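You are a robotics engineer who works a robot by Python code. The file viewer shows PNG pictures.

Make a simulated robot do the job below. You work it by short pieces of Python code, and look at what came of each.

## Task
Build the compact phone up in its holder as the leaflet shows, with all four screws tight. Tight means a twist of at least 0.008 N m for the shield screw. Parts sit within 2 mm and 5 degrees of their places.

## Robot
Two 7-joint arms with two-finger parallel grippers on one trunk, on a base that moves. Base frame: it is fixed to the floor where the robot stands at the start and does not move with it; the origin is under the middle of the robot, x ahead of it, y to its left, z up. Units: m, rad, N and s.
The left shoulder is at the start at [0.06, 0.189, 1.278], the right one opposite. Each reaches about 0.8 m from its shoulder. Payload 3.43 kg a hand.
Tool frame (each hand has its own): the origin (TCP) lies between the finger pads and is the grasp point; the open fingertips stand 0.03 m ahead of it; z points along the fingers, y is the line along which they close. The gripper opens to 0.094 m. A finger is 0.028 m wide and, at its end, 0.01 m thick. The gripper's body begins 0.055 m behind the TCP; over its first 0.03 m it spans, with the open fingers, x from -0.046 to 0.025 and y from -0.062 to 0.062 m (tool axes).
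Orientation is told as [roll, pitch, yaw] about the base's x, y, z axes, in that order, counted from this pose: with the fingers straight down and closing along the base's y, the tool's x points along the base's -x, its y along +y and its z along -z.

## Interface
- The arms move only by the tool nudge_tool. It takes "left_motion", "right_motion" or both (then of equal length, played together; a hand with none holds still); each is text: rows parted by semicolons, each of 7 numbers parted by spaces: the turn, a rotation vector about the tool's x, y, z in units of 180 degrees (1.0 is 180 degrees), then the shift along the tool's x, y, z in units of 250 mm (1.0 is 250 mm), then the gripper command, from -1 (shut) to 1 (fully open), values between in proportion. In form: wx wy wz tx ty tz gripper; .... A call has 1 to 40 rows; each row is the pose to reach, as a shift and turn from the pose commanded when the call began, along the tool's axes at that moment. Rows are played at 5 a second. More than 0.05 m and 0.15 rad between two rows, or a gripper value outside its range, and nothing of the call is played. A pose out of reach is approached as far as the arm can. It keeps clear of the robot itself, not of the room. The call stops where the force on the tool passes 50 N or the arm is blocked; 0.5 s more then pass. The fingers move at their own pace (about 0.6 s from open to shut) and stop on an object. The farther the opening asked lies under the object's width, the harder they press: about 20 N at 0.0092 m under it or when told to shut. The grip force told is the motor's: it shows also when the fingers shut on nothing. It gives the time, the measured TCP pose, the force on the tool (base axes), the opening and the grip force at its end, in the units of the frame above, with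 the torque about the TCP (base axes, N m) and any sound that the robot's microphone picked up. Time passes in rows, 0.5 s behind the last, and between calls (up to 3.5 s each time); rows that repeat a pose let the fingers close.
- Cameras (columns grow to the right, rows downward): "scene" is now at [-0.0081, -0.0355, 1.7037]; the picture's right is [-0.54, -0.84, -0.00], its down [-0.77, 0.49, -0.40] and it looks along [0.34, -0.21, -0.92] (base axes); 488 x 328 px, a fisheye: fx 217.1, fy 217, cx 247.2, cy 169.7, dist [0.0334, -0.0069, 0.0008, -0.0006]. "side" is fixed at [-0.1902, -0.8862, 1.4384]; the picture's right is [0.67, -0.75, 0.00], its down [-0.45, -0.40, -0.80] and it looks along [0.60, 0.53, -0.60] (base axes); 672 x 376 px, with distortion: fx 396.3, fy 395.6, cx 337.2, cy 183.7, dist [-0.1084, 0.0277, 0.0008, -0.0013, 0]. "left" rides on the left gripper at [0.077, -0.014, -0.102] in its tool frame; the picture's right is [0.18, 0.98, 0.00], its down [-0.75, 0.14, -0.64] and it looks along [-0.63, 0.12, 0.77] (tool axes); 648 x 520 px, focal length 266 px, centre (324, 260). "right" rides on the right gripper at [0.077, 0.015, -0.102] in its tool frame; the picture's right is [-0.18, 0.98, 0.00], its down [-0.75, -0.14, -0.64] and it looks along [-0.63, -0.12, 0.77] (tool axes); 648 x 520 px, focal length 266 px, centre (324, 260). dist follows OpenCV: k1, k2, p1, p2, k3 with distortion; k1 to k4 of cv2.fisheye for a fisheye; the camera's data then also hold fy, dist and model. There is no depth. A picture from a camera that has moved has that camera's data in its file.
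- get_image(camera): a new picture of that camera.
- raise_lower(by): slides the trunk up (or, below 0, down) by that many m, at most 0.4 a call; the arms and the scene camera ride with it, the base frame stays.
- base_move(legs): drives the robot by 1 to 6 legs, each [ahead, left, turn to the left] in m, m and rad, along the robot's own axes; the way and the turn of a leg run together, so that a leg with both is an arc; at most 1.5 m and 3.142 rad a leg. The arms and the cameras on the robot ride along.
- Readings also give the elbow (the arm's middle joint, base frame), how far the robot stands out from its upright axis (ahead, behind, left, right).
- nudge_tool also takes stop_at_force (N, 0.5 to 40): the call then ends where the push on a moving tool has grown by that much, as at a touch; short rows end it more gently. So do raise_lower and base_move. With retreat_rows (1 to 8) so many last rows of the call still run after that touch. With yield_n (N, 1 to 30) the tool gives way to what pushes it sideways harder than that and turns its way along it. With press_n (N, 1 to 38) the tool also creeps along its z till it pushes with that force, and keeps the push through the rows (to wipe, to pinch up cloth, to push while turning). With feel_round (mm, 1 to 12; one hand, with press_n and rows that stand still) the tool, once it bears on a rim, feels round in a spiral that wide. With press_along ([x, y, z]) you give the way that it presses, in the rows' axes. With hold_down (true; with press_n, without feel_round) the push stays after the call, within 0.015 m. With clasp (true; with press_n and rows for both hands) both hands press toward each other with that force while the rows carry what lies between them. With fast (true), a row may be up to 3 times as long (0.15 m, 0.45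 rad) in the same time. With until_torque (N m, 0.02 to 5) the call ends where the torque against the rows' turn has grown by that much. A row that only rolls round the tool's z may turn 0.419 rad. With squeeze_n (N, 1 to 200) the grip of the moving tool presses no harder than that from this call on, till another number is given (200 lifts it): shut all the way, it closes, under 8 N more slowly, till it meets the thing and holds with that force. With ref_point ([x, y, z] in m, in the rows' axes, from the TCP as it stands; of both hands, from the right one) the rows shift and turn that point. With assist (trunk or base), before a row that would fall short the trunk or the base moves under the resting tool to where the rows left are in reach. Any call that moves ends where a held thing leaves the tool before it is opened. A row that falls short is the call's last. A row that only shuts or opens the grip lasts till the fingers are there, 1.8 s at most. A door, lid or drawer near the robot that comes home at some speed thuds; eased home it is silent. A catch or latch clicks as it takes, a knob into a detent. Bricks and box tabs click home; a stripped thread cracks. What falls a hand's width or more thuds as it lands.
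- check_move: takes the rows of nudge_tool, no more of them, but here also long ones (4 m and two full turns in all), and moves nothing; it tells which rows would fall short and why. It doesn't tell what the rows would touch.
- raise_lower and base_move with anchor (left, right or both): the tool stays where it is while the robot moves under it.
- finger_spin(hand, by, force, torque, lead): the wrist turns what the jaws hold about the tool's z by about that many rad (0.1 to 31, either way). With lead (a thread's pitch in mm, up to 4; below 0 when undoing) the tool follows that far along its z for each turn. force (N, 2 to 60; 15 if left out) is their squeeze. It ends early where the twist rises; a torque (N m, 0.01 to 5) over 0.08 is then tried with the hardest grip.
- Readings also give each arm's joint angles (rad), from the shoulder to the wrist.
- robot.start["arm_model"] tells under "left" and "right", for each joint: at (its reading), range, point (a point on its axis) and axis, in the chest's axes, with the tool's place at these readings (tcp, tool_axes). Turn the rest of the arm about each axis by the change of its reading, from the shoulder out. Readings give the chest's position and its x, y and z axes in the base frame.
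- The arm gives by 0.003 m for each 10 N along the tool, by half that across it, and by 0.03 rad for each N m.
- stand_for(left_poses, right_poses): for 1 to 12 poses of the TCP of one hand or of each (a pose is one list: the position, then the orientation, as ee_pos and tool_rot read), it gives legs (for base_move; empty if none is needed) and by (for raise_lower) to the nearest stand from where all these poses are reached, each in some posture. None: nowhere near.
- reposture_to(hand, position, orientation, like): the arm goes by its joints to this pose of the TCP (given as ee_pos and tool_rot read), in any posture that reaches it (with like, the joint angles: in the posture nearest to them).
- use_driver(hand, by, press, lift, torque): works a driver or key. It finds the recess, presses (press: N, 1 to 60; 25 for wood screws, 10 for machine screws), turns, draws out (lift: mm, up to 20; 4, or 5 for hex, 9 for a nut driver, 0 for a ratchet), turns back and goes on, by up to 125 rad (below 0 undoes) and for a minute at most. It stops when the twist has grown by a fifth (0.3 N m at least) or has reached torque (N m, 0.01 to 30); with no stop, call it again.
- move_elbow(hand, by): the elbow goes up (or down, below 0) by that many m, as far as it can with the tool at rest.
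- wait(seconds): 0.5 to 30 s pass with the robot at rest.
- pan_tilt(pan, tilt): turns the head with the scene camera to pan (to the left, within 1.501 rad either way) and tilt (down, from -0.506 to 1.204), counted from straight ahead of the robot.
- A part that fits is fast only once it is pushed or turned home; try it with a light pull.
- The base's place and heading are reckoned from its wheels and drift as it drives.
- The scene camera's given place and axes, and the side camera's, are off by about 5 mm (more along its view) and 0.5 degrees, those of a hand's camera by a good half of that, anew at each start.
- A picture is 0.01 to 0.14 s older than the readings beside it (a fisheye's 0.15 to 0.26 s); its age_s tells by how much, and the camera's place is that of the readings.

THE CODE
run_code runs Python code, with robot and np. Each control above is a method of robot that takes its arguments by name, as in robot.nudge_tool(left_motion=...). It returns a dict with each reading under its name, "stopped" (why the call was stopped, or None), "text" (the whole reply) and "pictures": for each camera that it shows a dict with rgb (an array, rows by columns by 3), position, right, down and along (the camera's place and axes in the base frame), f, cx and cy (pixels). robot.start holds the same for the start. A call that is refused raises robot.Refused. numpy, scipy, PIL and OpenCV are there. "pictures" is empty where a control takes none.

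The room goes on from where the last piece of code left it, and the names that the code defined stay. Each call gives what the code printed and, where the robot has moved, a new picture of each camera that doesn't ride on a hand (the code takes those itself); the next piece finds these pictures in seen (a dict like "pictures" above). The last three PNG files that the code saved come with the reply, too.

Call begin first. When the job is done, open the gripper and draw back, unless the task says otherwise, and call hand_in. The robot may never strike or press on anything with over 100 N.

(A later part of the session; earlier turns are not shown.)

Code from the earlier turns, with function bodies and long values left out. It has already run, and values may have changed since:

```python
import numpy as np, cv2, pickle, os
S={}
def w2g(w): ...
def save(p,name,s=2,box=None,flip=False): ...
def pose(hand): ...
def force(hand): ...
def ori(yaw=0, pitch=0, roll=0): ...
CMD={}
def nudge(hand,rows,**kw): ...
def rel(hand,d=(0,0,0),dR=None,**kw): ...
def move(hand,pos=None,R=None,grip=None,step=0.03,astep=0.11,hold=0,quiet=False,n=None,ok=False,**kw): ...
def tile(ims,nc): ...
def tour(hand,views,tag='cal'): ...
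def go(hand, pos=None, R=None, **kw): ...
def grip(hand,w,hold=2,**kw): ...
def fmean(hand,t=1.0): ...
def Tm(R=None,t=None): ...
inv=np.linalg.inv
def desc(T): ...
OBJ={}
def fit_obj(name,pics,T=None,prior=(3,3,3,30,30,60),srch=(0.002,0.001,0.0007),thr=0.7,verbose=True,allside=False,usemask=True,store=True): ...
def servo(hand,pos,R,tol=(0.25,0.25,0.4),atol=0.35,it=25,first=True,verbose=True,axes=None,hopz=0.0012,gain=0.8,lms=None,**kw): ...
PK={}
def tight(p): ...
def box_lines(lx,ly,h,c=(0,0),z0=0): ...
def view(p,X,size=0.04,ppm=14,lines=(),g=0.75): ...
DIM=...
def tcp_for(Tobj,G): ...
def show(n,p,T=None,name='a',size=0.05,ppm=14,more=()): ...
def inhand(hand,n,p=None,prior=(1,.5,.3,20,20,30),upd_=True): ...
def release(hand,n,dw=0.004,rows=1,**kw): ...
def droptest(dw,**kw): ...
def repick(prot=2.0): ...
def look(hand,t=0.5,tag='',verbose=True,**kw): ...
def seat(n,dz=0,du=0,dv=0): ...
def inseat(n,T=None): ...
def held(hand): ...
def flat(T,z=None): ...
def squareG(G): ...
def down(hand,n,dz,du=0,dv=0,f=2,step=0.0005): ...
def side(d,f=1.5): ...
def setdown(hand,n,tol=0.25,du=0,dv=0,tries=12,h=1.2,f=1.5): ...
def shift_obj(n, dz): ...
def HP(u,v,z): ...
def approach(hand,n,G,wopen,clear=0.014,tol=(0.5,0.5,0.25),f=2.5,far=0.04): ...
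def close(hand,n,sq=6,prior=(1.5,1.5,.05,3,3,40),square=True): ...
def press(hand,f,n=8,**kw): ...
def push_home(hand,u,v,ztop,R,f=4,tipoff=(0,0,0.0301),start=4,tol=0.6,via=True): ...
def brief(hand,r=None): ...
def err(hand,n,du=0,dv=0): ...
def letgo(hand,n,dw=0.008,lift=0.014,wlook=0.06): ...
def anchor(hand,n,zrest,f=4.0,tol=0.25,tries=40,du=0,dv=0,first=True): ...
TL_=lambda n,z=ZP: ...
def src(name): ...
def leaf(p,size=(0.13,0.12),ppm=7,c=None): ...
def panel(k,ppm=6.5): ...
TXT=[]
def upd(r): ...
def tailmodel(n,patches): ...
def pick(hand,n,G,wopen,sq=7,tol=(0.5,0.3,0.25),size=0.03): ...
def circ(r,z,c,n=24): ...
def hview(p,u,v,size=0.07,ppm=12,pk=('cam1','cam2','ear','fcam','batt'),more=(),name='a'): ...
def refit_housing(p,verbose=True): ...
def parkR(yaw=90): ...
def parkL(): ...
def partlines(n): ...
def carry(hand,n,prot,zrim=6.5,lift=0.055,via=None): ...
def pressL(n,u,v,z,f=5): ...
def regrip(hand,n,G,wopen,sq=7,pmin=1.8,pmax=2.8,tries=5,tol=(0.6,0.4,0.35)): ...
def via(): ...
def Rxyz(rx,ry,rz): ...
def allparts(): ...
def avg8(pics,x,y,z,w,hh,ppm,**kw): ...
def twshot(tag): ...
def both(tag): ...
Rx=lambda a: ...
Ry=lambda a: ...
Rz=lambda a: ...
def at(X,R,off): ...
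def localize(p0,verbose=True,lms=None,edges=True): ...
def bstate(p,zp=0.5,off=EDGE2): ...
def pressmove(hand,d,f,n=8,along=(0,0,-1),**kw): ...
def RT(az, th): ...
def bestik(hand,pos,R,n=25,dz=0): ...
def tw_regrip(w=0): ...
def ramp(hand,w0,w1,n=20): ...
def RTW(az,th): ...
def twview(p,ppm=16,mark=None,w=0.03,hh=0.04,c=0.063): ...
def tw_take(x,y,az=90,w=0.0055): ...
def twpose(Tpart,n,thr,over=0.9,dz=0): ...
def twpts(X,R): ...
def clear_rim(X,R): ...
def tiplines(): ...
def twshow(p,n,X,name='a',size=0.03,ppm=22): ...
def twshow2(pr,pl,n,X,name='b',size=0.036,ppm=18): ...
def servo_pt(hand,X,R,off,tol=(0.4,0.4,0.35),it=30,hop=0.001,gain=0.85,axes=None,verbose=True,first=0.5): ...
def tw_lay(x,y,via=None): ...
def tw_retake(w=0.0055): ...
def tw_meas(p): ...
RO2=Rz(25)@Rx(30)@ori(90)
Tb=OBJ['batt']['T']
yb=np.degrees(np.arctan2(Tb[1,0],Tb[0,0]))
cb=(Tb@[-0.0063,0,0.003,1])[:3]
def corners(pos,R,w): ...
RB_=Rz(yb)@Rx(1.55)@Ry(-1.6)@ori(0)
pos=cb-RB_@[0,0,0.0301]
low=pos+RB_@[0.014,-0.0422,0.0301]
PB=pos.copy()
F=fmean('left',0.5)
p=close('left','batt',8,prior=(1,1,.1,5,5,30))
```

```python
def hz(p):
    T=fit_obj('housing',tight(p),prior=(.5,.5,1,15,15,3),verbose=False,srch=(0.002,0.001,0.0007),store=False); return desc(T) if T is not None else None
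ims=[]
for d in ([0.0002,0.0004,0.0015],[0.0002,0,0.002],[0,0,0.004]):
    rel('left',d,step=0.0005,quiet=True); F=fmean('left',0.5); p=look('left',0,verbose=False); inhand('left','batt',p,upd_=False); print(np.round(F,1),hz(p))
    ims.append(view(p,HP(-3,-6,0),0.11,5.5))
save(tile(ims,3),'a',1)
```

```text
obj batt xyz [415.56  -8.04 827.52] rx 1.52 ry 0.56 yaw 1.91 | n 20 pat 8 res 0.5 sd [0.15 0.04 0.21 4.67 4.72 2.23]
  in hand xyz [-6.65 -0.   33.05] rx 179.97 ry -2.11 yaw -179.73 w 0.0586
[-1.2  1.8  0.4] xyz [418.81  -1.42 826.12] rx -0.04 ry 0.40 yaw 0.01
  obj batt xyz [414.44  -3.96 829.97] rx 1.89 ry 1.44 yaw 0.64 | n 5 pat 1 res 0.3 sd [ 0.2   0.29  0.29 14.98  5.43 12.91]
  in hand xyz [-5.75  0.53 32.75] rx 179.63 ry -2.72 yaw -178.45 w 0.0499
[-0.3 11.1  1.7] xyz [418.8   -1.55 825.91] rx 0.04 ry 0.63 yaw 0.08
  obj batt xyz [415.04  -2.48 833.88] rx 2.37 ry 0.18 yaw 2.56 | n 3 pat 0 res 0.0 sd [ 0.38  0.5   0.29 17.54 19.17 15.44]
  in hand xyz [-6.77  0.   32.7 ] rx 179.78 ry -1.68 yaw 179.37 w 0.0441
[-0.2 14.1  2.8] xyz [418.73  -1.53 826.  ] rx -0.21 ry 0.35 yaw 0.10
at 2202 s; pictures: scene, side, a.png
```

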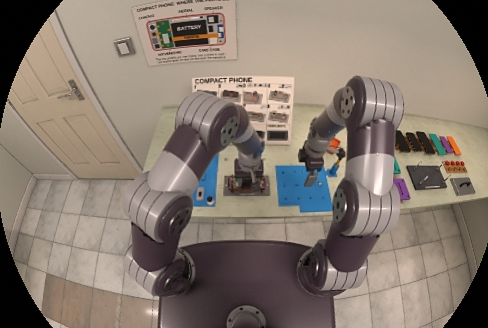

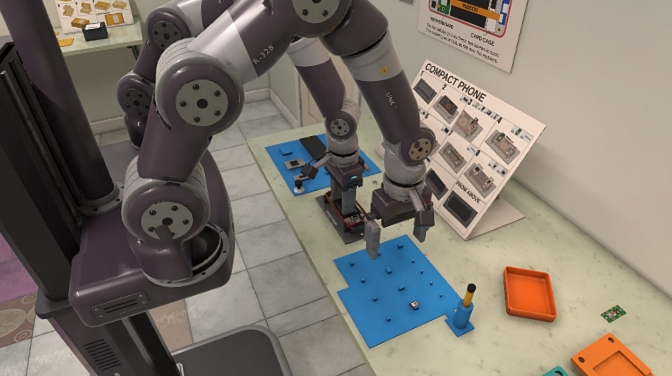

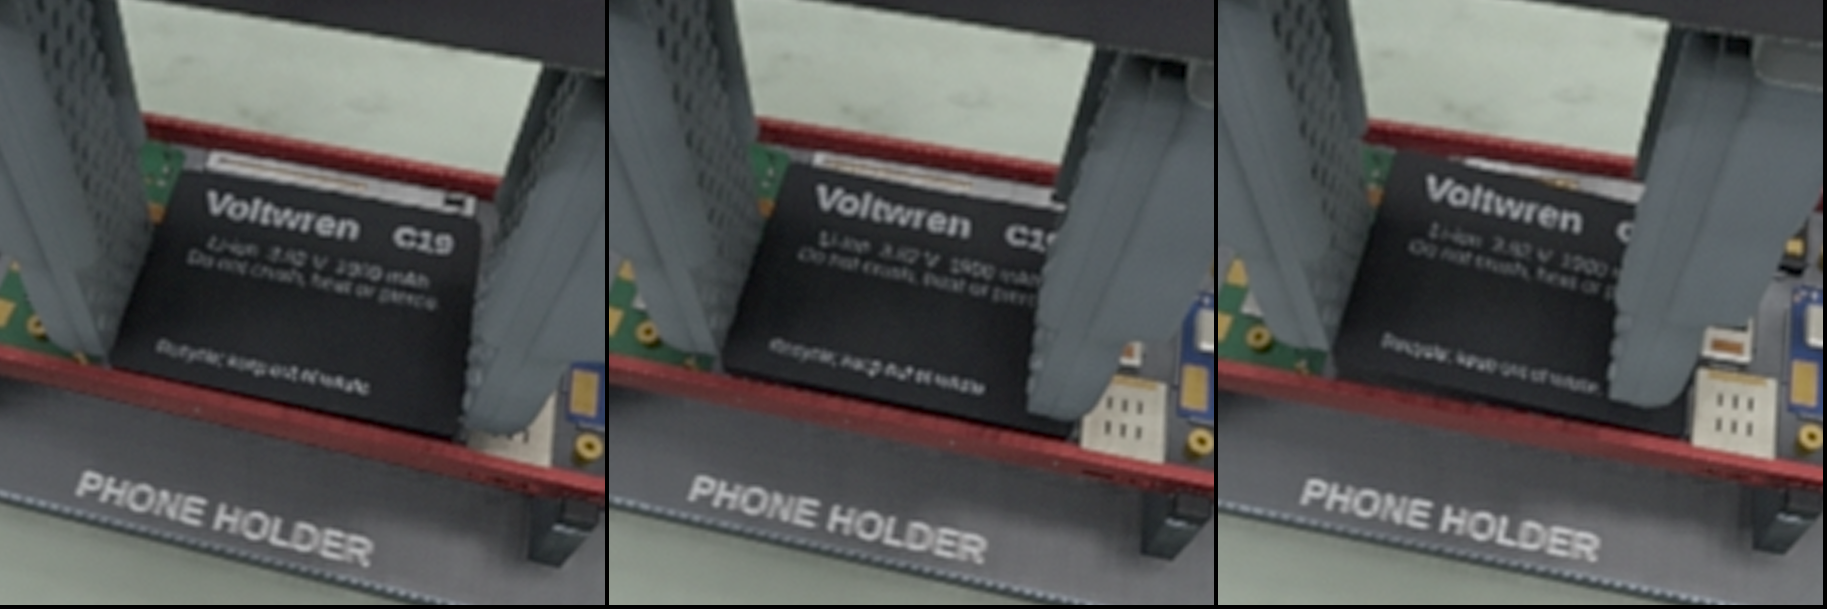

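```python
nudge('left',[np.r_[np.zeros(6),-1]]*2,squeeze_n=2); print(np.round(fmean('left',0.5),1),S['left_gripper_width'])
p=look('left',0,verbose=False); print(np.round(corners(*p['tcpv'],S['left_gripper_width']),1))
rel('left',[0,0,-0.0045],step=0.0005,quiet=True); print(np.round(fmean('left',0.5),1),S['left_gripper_width'])
p=look('left',0,verbose=False); print(np.round(corners(*p['tcpv'],S['left_gripper_width']),1))
save(view(p,HP(-3,-6,0),0.11,9),'a',1)
```

```text
[-0.4  6.5  0.7] 0.0513
[[-22.3 -40.9   9.2]
 [  5.7 -39.9  10. ]
 [-22.7 -30.7   9.6]
 [  5.3 -29.7  10.4]
 [-24.6  20.5  11.4]
 [  3.4  21.5  12.2]
 [-24.9  30.7  11.7]
 [  3.   31.7  12.5]]
[0.2 6.3 0.8] 0.0547
[[-23.1 -43.6   5.2]
 [  4.9 -42.6   6. ]
 [-23.4 -33.4   5.5]
 [  4.5 -32.4   6.3]
 [-25.5  21.2   7.4]
 [  2.5  22.2   8.2]
 [-25.9  31.4   7.7]
 [  2.1  32.4   8.5]]
at 2210 s; pictures: scene, side, a.png
```

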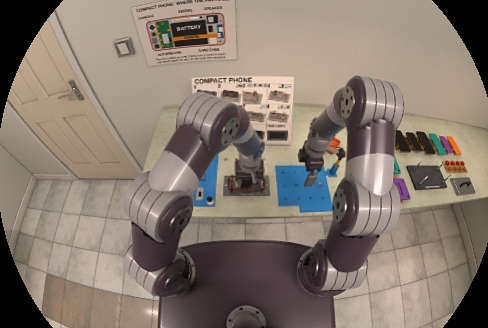

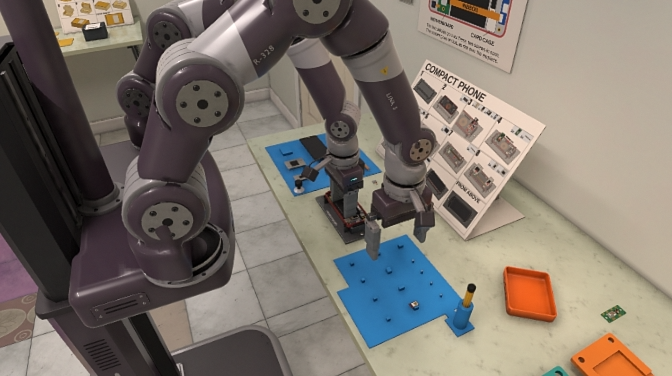

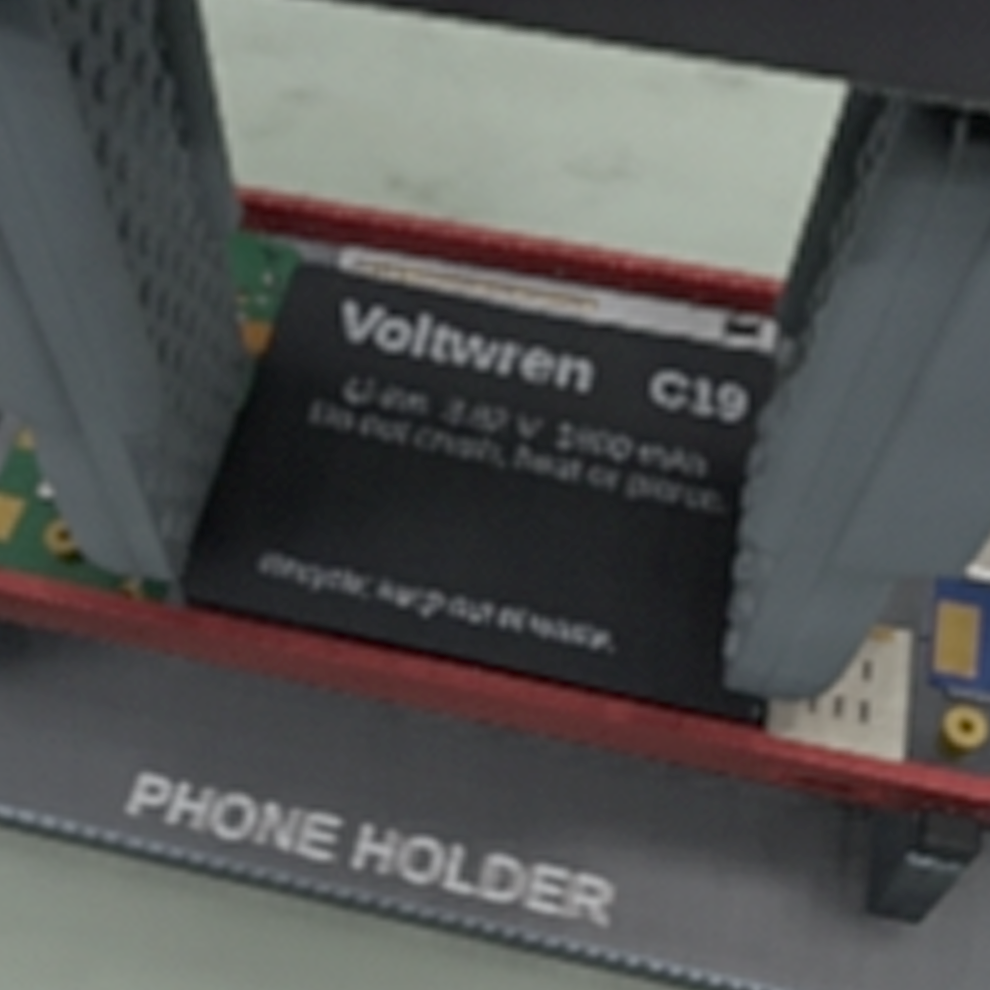

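```python
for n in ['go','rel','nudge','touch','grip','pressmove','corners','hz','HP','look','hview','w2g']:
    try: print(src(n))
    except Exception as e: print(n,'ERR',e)
print(pose('left'), force('left'))
print(TXT[-1])
```

```text
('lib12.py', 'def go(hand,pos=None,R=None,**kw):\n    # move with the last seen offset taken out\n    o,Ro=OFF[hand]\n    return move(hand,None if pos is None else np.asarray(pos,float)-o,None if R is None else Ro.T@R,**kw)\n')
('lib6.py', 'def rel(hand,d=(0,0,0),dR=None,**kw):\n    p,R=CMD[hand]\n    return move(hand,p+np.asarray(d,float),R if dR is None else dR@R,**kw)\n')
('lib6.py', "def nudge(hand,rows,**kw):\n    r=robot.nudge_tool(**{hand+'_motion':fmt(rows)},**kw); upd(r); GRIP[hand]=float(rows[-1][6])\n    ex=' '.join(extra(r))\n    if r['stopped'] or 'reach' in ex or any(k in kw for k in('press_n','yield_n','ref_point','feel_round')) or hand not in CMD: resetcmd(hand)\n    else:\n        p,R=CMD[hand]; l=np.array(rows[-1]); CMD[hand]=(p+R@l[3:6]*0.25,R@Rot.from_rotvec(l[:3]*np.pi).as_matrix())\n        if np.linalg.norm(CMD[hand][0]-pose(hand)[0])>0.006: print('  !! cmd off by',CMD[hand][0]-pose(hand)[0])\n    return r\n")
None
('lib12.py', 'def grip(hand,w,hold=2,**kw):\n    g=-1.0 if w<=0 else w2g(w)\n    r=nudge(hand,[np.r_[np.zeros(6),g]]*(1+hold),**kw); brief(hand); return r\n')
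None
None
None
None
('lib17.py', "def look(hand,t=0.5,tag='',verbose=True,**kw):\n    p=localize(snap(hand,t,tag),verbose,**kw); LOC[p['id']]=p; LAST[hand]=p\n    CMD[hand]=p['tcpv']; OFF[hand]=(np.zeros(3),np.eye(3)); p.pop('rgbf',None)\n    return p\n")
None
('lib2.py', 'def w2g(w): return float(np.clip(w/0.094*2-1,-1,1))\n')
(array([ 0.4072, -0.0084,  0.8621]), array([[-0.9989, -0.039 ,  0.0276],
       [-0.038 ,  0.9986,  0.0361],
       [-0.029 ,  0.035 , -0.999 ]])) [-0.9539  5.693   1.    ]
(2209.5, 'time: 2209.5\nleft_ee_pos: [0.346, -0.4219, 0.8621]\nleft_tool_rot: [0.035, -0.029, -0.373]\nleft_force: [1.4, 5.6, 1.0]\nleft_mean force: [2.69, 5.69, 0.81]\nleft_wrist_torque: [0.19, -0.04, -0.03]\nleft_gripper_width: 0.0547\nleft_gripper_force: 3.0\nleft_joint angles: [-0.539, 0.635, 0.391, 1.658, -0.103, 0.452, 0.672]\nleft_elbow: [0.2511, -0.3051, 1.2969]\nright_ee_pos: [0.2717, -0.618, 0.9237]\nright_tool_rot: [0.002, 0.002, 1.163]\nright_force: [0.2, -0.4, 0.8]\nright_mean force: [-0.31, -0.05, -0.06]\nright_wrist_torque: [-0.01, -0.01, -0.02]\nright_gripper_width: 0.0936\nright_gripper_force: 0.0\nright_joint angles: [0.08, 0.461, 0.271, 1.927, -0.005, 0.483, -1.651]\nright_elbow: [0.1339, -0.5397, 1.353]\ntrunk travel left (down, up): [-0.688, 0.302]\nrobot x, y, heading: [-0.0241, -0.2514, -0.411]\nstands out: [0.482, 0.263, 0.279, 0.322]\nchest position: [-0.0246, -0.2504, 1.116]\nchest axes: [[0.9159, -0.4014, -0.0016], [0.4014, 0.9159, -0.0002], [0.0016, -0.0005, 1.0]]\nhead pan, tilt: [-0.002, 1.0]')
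at 2210 s; pictures: none, as the robot has not moved
```

```python
import inspect
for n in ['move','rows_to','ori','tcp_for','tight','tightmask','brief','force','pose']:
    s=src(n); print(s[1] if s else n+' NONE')
import dis
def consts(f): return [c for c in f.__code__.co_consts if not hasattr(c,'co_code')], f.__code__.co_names
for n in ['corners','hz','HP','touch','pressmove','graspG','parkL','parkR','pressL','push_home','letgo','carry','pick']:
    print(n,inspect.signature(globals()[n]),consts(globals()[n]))
p=look('left'); refit_housing(p)
print(hz(p)); print(corners(*p['tcpv'],S['left_gripper_width']))
save(p,'c',2)
```

```text
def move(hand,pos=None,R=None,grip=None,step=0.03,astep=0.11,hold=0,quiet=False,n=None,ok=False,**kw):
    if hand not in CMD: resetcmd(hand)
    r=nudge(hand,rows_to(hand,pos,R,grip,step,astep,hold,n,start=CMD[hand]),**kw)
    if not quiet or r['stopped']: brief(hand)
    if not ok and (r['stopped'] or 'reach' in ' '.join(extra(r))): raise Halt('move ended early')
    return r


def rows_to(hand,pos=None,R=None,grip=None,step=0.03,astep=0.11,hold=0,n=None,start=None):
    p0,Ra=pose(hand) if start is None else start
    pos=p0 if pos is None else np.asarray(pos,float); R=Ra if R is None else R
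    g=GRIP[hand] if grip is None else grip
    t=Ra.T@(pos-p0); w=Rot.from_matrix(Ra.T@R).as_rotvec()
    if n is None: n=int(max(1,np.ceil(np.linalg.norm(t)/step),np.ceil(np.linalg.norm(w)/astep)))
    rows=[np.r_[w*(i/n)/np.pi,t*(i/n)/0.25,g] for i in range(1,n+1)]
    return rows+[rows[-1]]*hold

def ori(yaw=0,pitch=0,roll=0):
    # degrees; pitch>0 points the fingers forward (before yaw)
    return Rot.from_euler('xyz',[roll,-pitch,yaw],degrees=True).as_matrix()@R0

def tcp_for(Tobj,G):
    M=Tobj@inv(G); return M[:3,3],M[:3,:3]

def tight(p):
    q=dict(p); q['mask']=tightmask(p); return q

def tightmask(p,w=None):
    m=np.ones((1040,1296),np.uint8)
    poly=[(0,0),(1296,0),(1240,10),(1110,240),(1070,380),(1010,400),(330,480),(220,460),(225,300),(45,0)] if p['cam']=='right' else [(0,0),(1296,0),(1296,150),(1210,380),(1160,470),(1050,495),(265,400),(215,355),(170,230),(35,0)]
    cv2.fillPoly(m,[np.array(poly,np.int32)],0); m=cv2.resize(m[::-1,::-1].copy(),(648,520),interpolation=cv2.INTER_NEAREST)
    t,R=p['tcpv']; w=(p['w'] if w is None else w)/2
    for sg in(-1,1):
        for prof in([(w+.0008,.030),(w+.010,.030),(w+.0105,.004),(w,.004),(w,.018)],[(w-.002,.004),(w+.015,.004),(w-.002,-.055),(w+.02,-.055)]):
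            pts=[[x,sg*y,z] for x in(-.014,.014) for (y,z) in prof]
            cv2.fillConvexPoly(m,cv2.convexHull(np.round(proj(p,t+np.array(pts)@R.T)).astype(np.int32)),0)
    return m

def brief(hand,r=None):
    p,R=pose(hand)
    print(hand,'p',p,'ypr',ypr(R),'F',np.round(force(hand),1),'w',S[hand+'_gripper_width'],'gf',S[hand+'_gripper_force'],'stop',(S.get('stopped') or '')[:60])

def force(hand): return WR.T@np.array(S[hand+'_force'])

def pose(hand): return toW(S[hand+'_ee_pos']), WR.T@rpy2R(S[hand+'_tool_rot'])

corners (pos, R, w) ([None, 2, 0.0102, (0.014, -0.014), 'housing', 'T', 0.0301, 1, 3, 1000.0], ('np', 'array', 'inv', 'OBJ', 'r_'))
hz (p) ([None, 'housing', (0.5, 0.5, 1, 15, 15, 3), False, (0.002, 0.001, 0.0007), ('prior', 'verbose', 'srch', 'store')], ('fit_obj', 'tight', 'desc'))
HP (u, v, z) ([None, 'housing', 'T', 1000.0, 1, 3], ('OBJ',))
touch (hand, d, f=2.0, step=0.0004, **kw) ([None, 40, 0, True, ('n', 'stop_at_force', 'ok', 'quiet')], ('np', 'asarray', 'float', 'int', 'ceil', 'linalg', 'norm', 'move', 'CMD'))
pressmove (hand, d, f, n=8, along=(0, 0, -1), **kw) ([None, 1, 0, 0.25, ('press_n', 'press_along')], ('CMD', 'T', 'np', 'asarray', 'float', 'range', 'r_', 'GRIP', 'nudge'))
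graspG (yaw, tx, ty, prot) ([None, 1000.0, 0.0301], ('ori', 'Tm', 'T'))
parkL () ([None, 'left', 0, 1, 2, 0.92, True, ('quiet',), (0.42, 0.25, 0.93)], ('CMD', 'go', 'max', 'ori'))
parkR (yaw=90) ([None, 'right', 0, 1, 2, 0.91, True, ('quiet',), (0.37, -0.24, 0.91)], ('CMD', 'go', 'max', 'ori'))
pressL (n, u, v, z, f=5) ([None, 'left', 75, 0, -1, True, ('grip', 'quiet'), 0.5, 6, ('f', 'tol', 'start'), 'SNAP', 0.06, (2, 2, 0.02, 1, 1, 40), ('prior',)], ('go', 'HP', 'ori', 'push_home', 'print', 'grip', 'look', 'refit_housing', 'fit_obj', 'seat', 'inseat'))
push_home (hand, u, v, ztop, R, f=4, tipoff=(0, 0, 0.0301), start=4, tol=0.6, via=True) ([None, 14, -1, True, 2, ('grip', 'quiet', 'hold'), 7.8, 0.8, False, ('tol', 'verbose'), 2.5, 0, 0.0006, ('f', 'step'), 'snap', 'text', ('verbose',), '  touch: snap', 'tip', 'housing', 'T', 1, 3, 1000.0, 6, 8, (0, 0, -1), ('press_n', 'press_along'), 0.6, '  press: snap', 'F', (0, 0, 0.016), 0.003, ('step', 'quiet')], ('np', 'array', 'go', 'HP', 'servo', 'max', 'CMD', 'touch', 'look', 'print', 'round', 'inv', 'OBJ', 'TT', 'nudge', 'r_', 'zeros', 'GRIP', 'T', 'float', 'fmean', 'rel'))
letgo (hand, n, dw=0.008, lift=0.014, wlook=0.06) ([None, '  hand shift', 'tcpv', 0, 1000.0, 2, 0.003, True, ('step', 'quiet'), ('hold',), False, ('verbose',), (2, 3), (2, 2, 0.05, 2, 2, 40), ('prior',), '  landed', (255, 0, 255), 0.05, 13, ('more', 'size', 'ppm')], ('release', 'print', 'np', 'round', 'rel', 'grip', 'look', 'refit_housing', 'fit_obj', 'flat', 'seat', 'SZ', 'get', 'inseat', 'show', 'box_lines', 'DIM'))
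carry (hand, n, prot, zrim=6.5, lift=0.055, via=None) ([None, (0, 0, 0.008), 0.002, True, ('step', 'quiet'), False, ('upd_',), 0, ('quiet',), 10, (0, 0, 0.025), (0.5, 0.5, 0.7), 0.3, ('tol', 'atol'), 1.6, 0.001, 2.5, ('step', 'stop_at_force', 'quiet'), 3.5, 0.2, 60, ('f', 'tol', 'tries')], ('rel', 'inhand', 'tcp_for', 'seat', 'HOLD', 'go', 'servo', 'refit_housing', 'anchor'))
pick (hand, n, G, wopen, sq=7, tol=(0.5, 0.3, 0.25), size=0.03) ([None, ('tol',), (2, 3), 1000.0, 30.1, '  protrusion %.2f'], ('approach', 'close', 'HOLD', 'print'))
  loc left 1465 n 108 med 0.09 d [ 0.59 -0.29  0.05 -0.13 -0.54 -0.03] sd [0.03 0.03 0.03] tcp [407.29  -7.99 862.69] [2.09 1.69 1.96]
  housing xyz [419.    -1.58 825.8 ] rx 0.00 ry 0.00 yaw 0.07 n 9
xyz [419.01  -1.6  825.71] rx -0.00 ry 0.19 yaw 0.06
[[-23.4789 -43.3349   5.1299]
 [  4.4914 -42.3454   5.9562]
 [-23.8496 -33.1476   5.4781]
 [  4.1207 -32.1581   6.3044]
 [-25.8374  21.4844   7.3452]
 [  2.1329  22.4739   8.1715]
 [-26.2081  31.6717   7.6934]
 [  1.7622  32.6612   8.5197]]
at 2212 s; pictures: scene, side, c.png
```

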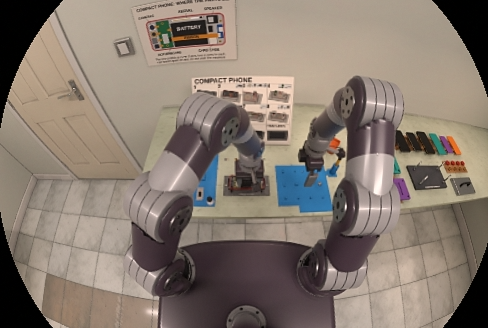

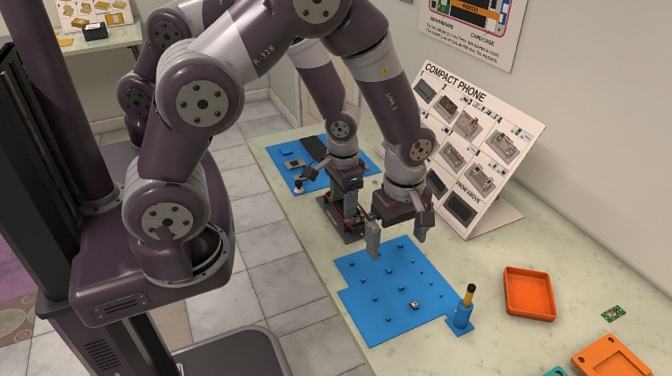

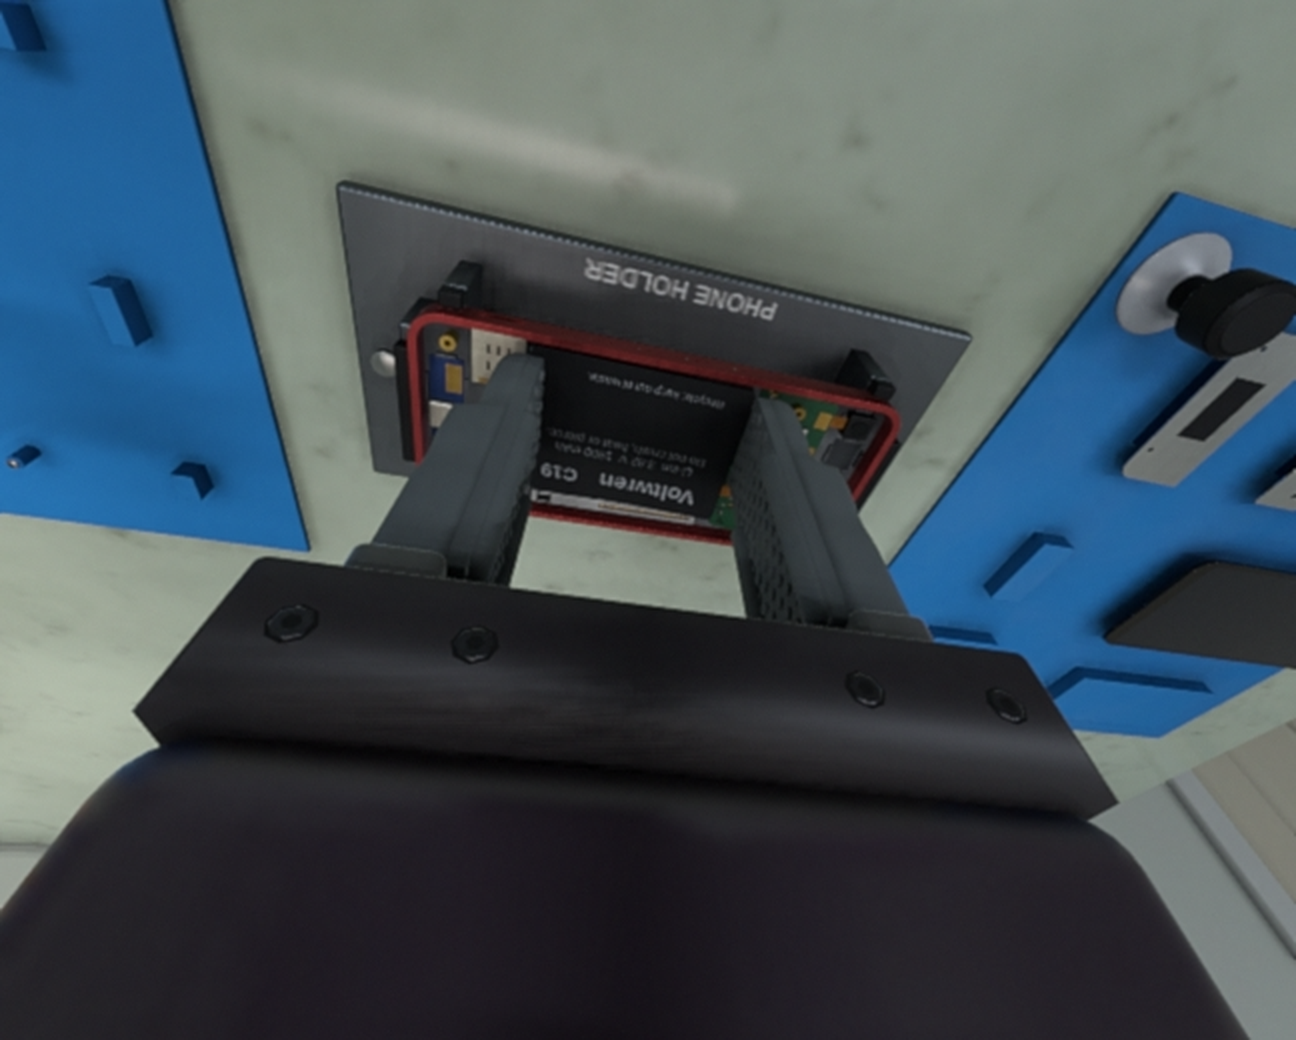

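```python
pos,R=CMD['left']
offm=np.array([0,-0.0274,0.0301]); offm[1]*=np.sign((R@[0,1,0])[1])
Xm=pos+R@offm
print(Xm)
R2=Rx(-1.5)@R
pos2=Xm-R2@offm
print(np.round(corners(pos2,R2,0.0547),2))
r=move('left',pos2,R2,n=5,stop_at_force=3,ok=True)
p=look('left'); print(np.round(corners(*p['tcpv'],S['left_gripper_width']),2)); print(fmean('left',0.6))
```

```text
[ 0.4092 -0.0343  0.8317]
[[-23.48 -43.35   5.41]
 [  4.49 -42.34   6.21]
 [-23.85 -33.16   5.49]
 [  4.12 -32.15   6.29]
 [-25.84  21.5    5.93]
 [  2.13  22.51   6.73]
 [-26.21  31.7    6.01]
 [  1.76  32.71   6.81]]
left p [ 0.407  -0.0067  0.8613] ypr [2.46 1.6  0.29] F [-1.3  4.7  1.4] w 0.0547 gf 1.5 stop 
  loc left 1466 n 105 med 0.10 d [-0.57 -0.    0.51 -0.53 -0.98 -0.39] sd [0.03 0.03 0.03] tcp [407.95  -6.72 860.81] [2.48 1.59 0.31]
[[-22.63 -42.88   4.33]
 [  5.34 -41.7    5.1 ]
 [-23.06 -32.69   4.38]
 [  4.91 -31.51   5.16]
 [-25.35  21.66   4.68]
 [  2.61  22.84   5.45]
 [-25.78  31.85   4.73]
 [  2.18  33.03   5.51]]
[-0.7389  4.674   0.38  ]
at 2217 s; pictures: scene, side
```

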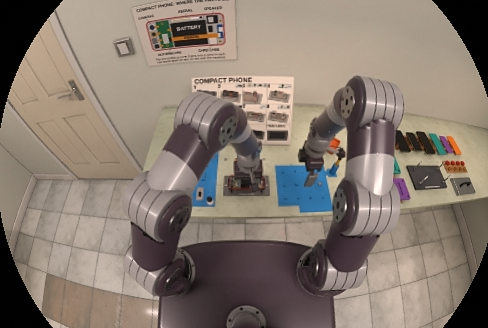

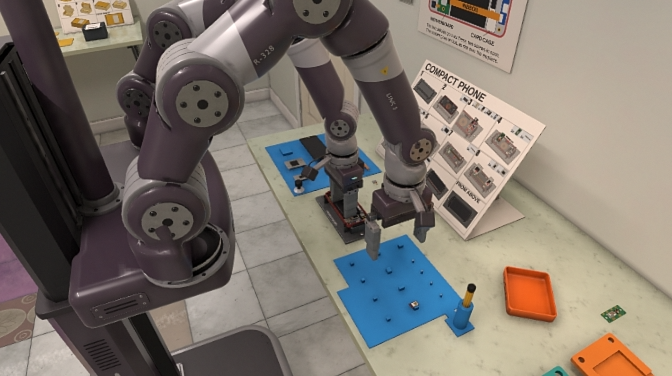

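```python
grip('left',0.058,hold=4)
p=look('left'); refit_housing(p); print(np.round(corners(*p['tcpv'],S['left_gripper_width']),2)); print(fmean('left',0.8)); print(TXT[-1][1][-200:])
save(p,'c',4,box=(160,110,500,300))
```

```text
left p [ 0.4065 -0.0068  0.8617] ypr [2.46 1.43 0.52] F [-0.3  0.7  0.8] w 0.0582 gf 0.0 stop 
  loc left 1467 n 112 med 0.10 d [-1.09 -0.38  0.52 -1.27 -0.63  1.93] sd [0.03 0.03 0.03] tcp [407.42  -6.93 861.15] [2.47 1.47 0.51]
  housing xyz [419.05  -1.45 825.8 ] rx 0.00 ry 0.00 yaw 0.11 n 9
[[-23.24 -44.99   4.56]
 [  4.73 -43.84   5.27]
 [-23.66 -34.8    4.65]
 [  4.31 -33.65   5.36]
 [-26.07  23.35   5.16]
 [  1.9   24.5    5.88]
 [-26.49  33.54   5.25]
 [  1.47  34.69   5.97]]
[-0.1199  0.275   0.07  ]
nds out: [0.482, 0.263, 0.278, 0.323]
chest position: [-0.0237, -0.251, 1.1158]
chest axes: [[0.9159, -0.4014, -0.0017], [0.4014, 0.9159, 0.0007], [0.0013, -0.0014, 1.0]]
head pan, tilt: [-0.002, 1.0]
at 2222 s; pictures: scene, side, c.png
```

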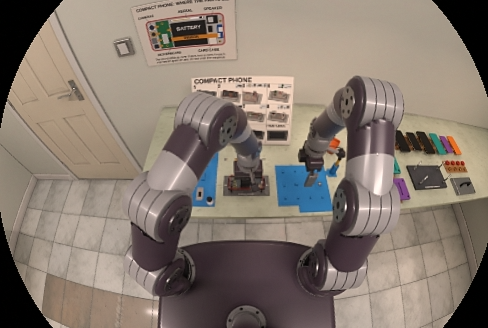

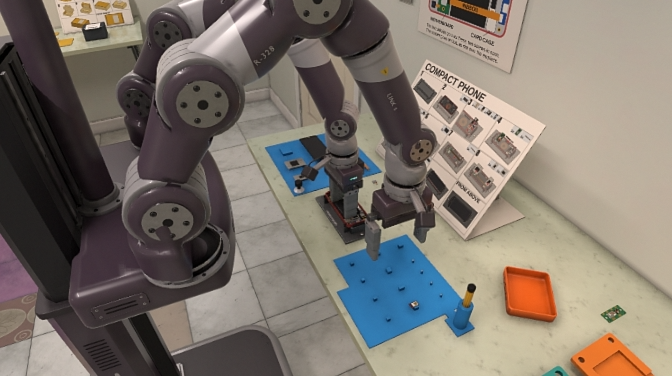

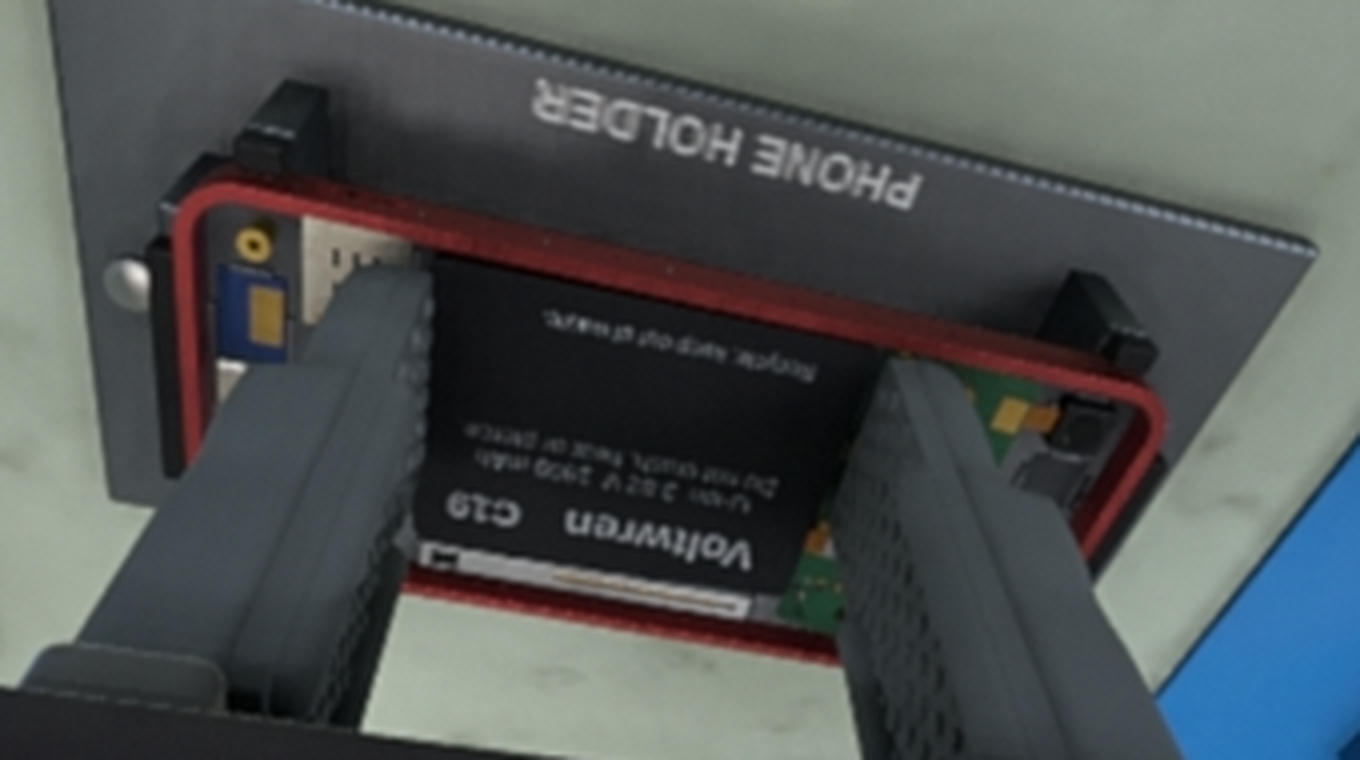

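```python
r=rel('left',(0,0.0003,0.003),n=4,stop_at_force=1.5,ok=True); print(fmean('left',0.5))
rel('left',(0,0,0.012),n=6,quiet=True)
grip('left',0.09,hold=2)
p=look('left'); refit_housing(p)
Tb=fit_obj('batt',tight(p),prior=(2,2,2,40,40,40),store=False)
print('batt',desc(inv(OBJ['housing']['T'])@Tb))
print('prev',desc(inv(OBJ['housing']['T'])@OBJ['batt']['T']))
print('board prev',desc(inv(OBJ['housing']['T'])@OBJ['board']['T']))
print(DIM, PK)
save(p,'c',4,box=(160,110,500,300))
```

```text
left p [ 0.409  -0.0086  0.8623] ypr [2.41 1.26 0.06] F [-0.2  1.4 -0.9] w 0.0587 gf 0.6 stop stopped in row 4 (left hand): the force on the tool changed 
[-0.5144  1.4557  0.02  ]
left p [ 0.4085 -0.0097  0.8756] ypr [2.41 1.78 0.11] F [ 1.1 -0.4  0.5] w 0.09 gf 0.0 stop 
  loc left 1468 n 117 med 0.08 d [-0.3   0.23  0.05 -0.9  -0.82  1.61] sd [0.04 0.03 0.03] tcp [408.63  -9.33 874.76] [2.48 1.78 0.06]
  housing xyz [419.16  -1.51 825.8 ] rx 0.00 ry 0.00 yaw 0.05 n 20
  obj batt xyz [416.6   -2.01 832.51] rx 4.33 ry -0.79 yaw 4.00 | n 6 pat 0 res 0.2 sd [ 0.37  0.2   0.53 15.58 35.92 11.42]
batt xyz [-2.56 -0.5   6.71] rx 4.33 ry -0.79 yaw 3.95
prev xyz [-4.12 -0.97  8.08] rx 2.37 ry 0.18 yaw 2.51
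board prev xyz [-0.64 36.58  1.59] rx 6.95 ry 0.11 yaw -0.35
{'cage': (15.0, 13.0, 3.0), 'speaker': (14.3, 17.3, 3.7), 'motor': (18.2, 8.2, 3.25), 'port': (25, 8.7, 0.8), 'cam1': (11.5, 11.3, 4.25), 'cam2': (9.6, 9.45, 3.65), 'fcam': (7.4, 7.8, 3.05), 'ear': (10.3, 8.66, 2.95), 'tray': (17.4, 10.5, 1.0), 'board': (52, 22, 0.85), 'aerial': (4.4, 52.8, 2.4), 'batt': (45.0, 59.0, 3.5)} {'cam1': array([17.1856, 55.9845, 11.451 , 11.9585]), 'cam2': array([ 3.9285, 55.9481,  9.8538,  9.9307]), 'ear': array([-8.7813, 57.4718, 10.4293,  8.9367]), 'fcam': array([-20.2818,  55.9418,   7.4408,   7.8797]), 'board': array([-0.1 , 36.45, 52.  , 22.  ]), 'batt': array([-3.5789, -6.5204, 44.9992, 59.0575]), 'aerial': array([23.8226, -6.5414,  4.3108, 52.6997]), 'speaker': array([ 18.6656, -47.2837,  14.5279,  17.4264]), 'motor': array([ -0.3096, -42.7825,  18.3665,   8.3545]), 'cage': array([-19.5016, -45.0303,  14.9215,  12.9024]), 'port': array([ -3.5617, -58.4168,  24.8999,   8.6675])}
at 2227 s; pictures: scene, side, c.png
```

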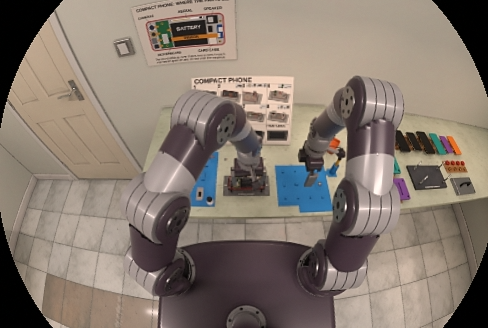

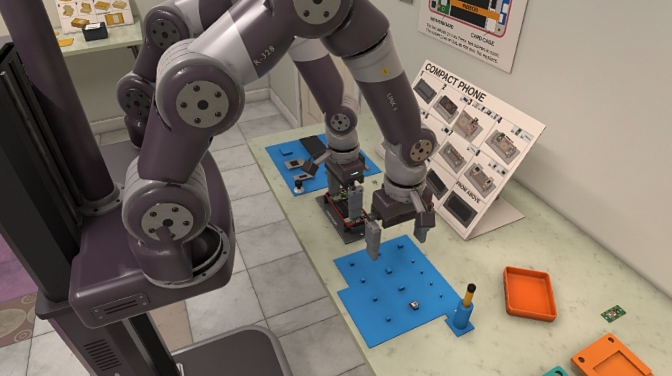

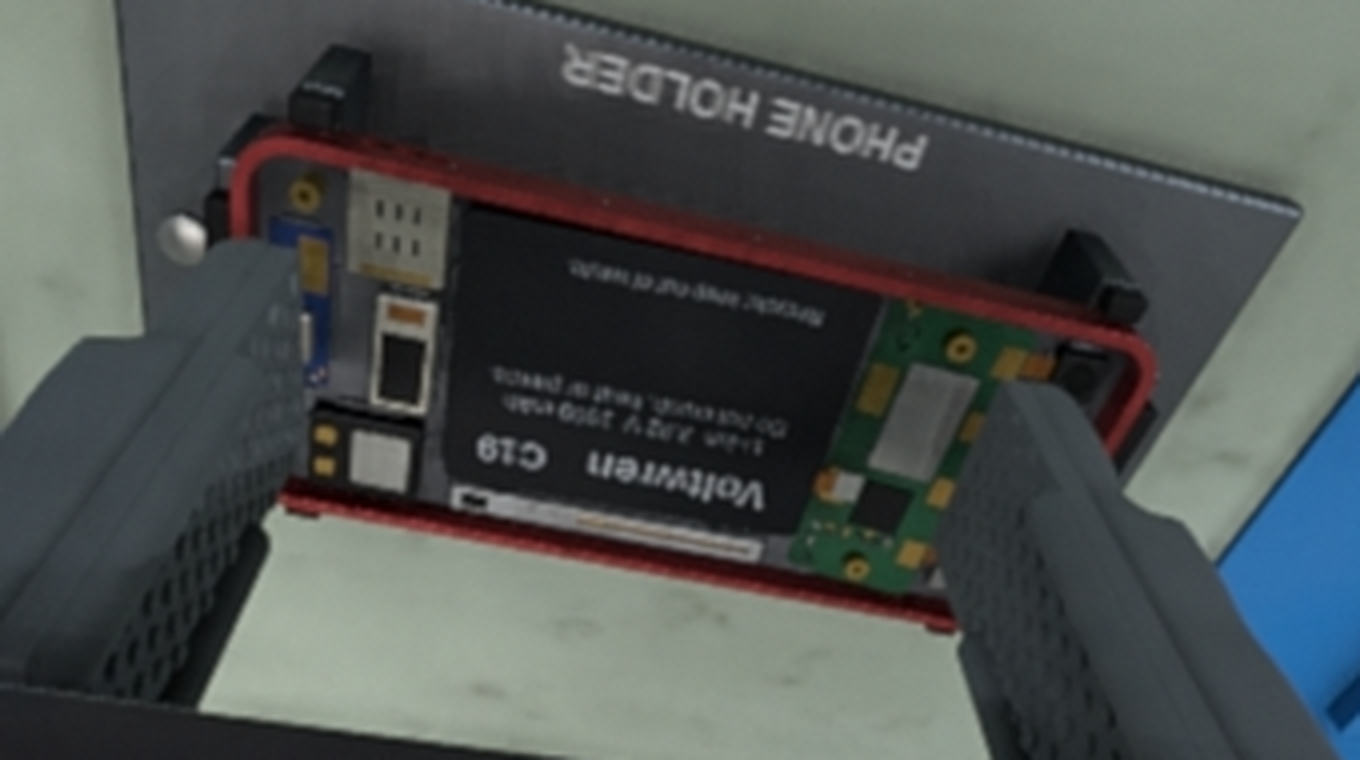

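```python
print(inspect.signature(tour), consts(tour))
V=[]
for (x,y,z,yw) in [(0.42,0.0,0.895,0),(0.42,0.0,0.895,60),(0.42,-0.01,0.895,120),(0.42,0.01,0.895,-60)]:
    go('left',(x,y,z),ori(yw),quiet=True); p=look('left',verbose=False); refit_housing(p,False); V.append(tight(p))
Hh=OBJ['housing']['T']
for z0,rx in [(0.5,0),(1.5,0),(1.5,2)]:
    Tb=fit_obj('batt',V,seat('batt',z0)@Tm(Rx(rx),np.zeros(3)),prior=(2,2,2,40,40,40),store=False)
    print('batt',inseat('batt',Tb))
OBJ['batt']['T']=Tb
Tb=fit_obj('board',V,prior=(1,1,1,40,40,40)); print(inseat('board'))
A=[view(p,HP(-3,-5,3),0.1,6.5,[(OBJ['batt']['T'],box_lines(*DIM['batt']),(0,255,0))]) for p in V]
save(tile(A,2),'c',1)
```

```text
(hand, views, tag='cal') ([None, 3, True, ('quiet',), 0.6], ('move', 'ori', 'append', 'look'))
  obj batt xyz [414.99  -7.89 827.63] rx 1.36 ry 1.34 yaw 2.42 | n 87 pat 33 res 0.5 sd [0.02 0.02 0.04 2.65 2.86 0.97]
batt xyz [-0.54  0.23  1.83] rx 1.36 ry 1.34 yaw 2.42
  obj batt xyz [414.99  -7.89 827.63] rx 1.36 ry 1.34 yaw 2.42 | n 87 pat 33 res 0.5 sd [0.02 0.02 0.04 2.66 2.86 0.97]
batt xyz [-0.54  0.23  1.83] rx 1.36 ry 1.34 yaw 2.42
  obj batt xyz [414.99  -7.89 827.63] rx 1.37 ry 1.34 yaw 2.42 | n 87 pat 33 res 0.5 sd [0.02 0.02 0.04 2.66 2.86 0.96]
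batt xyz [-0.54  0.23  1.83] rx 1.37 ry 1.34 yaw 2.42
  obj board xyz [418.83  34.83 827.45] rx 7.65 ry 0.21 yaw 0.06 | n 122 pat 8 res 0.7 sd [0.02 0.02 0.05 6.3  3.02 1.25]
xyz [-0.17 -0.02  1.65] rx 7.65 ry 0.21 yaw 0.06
at 2241 s; pictures: scene, side, c.png
```

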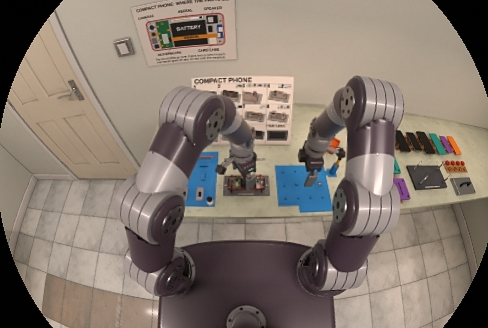

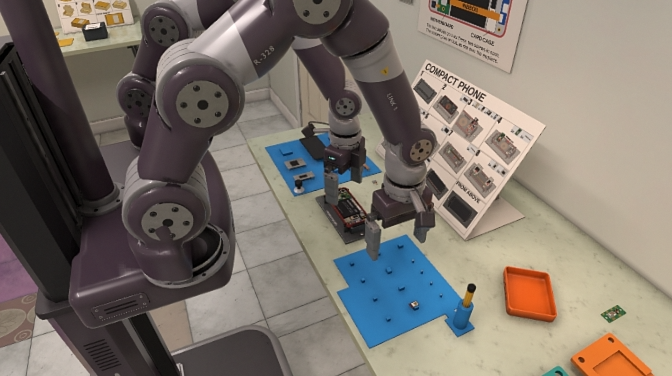

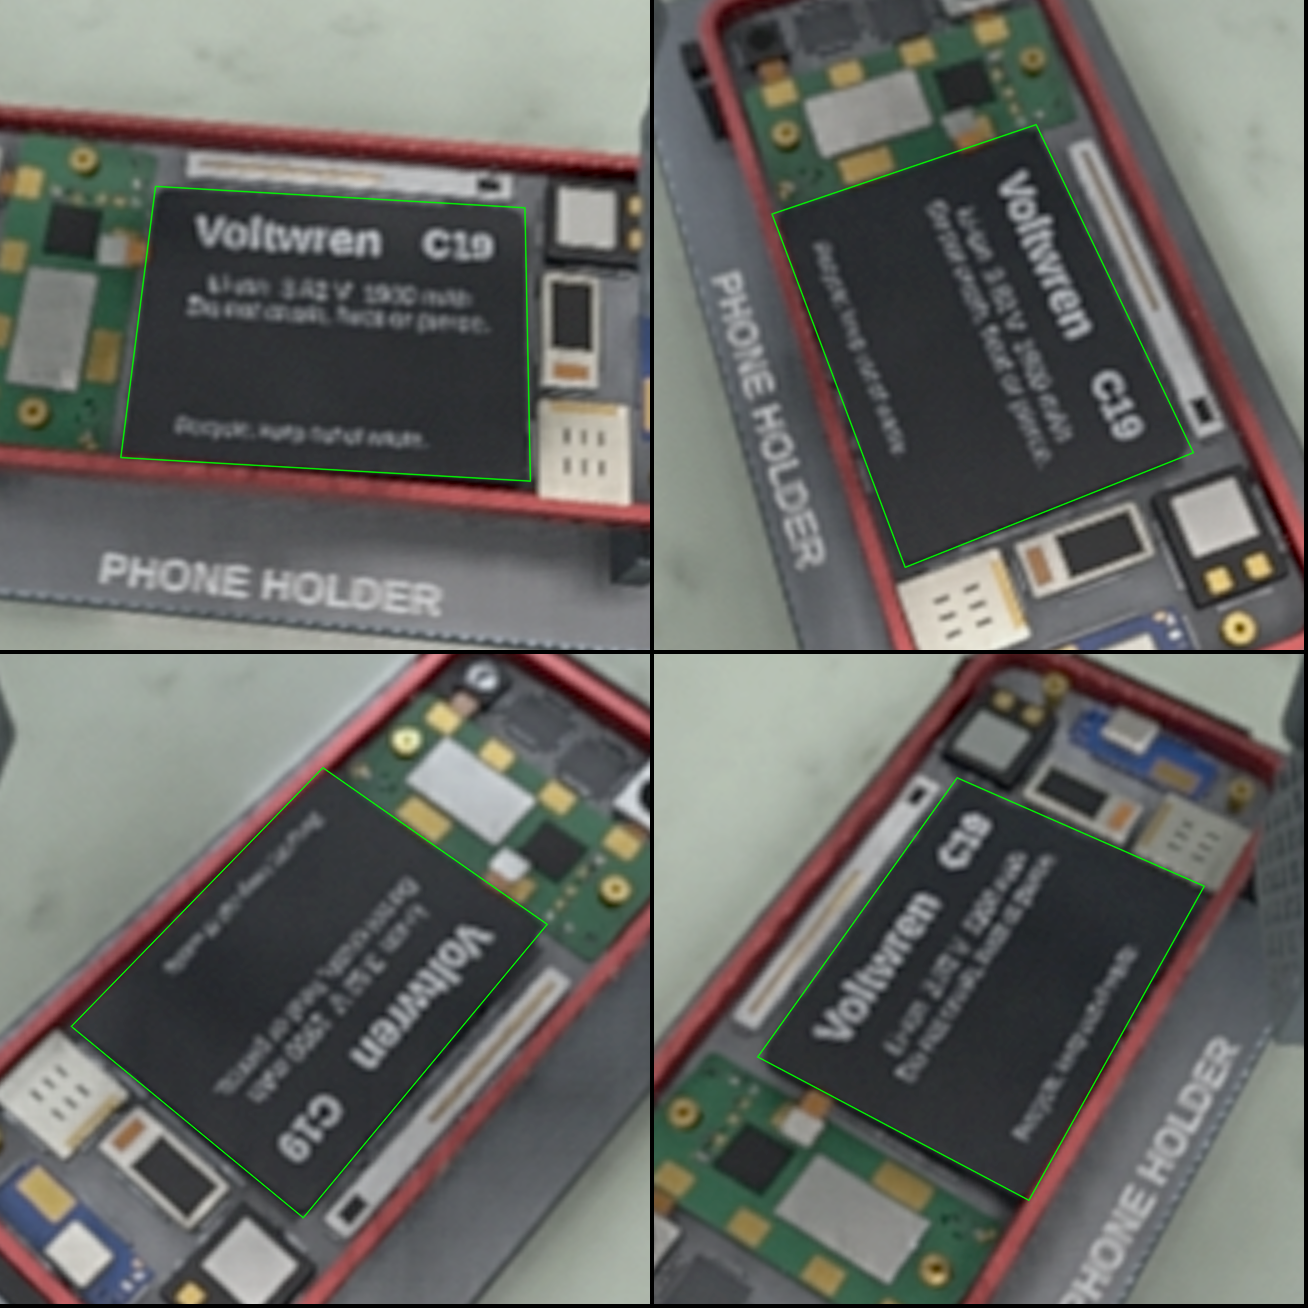

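```python
lib=r'''
def tipz(p,w=None):
    c=corners(*p['tcpv'],S[p['cam']+'_gripper_width'] if w is None else w); return c
def bpose(z,dv=0,rx=0.5,ry=0,xb=-6.5):
    T=OBJ['batt']['T']; yw=np.degrees(np.arctan2(T[1,0],T[0,0]))
    R=Rz(yw)@Ry(ry)@Rx(rx)@ori(0)
    X=(T@np.r_[xb/1e3,dv/1e3,0.002,1])[:3]; X[2]=HP(0,0,z)[2]
    return X-R@np.array([0,0,0.0301]),R
def inpart(n,c):
    T=inv(OBJ[n]['T'])@OBJ['housing']['T']; return (np.c_[c/1e3,np.ones(len(c))]@T.T)[:,:3]*1e3
'''
open('lib21.py','w').write(lib); exec(lib)
pos,R=bpose(16,-0.4)
go('left',pos+[0,0,0.02],R,grip=w2g(0.062),quiet=True)
p=servo('left',pos,R,tol=0.6,atol=0.3); refit_housing(p,False)
Tb=fit_obj('batt',tight(p),prior=(1,1,.1,3,3,10)); print(inseat('batt'))
pos,R=bpose(7.8,-0.4)
p=servo('left',pos,R,tol=(0.5,0.3,0.5),atol=0.3,hopz=0.0008)
print(np.round(tipz(p),2)); print(np.round(inpart('batt',tipz(p)),2))
```

```text
servo left it 0 ok err mm [ 0.28 -0.02  0.02] deg [-0.12 -0.23 -0.23] sd [0.03 0.03 0.03] id 1473 F [ 0.  -0.8  0.7]
  obj batt xyz [414.99  -7.84 827.6 ] rx 1.32 ry 1.28 yaw 2.37 | n 22 pat 9 res 0.5 sd [0.06 0.03 0.09 2.57 2.48 1.7 ]
xyz [-0.48  0.15  1.8 ] rx 1.32 ry 1.28 yaw 2.32
  servo left it 5 ok err mm [-0.06 -0.24 -0.02] deg [ 0.03 -0.07 -0.19] sd [0.03 0.03 0.03] id 1479 F [ 0.1  0.6 -0.3]
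[[-22.96 -49.2    7.38]
 [  5.02 -48.15   7.42]
 [-23.34 -39.     7.48]
 [  4.64 -37.96   7.51]
 [-25.66  23.35   8.05]
 [  2.32  24.39   8.08]
 [-26.04  33.54   8.15]
 [  1.94  34.59   8.18]]
[[-20.74 -41.9    6.09]
 [  7.25 -41.97   6.75]
 [-20.71 -31.7    5.95]
 [  7.28 -31.77   6.61]
 [-20.52  30.7    5.09]
 [  7.47  30.62   5.75]
 [-20.49  40.9    4.94]
 [  7.5   40.82   5.61]]
at 2249 s; pictures: scene, side
```

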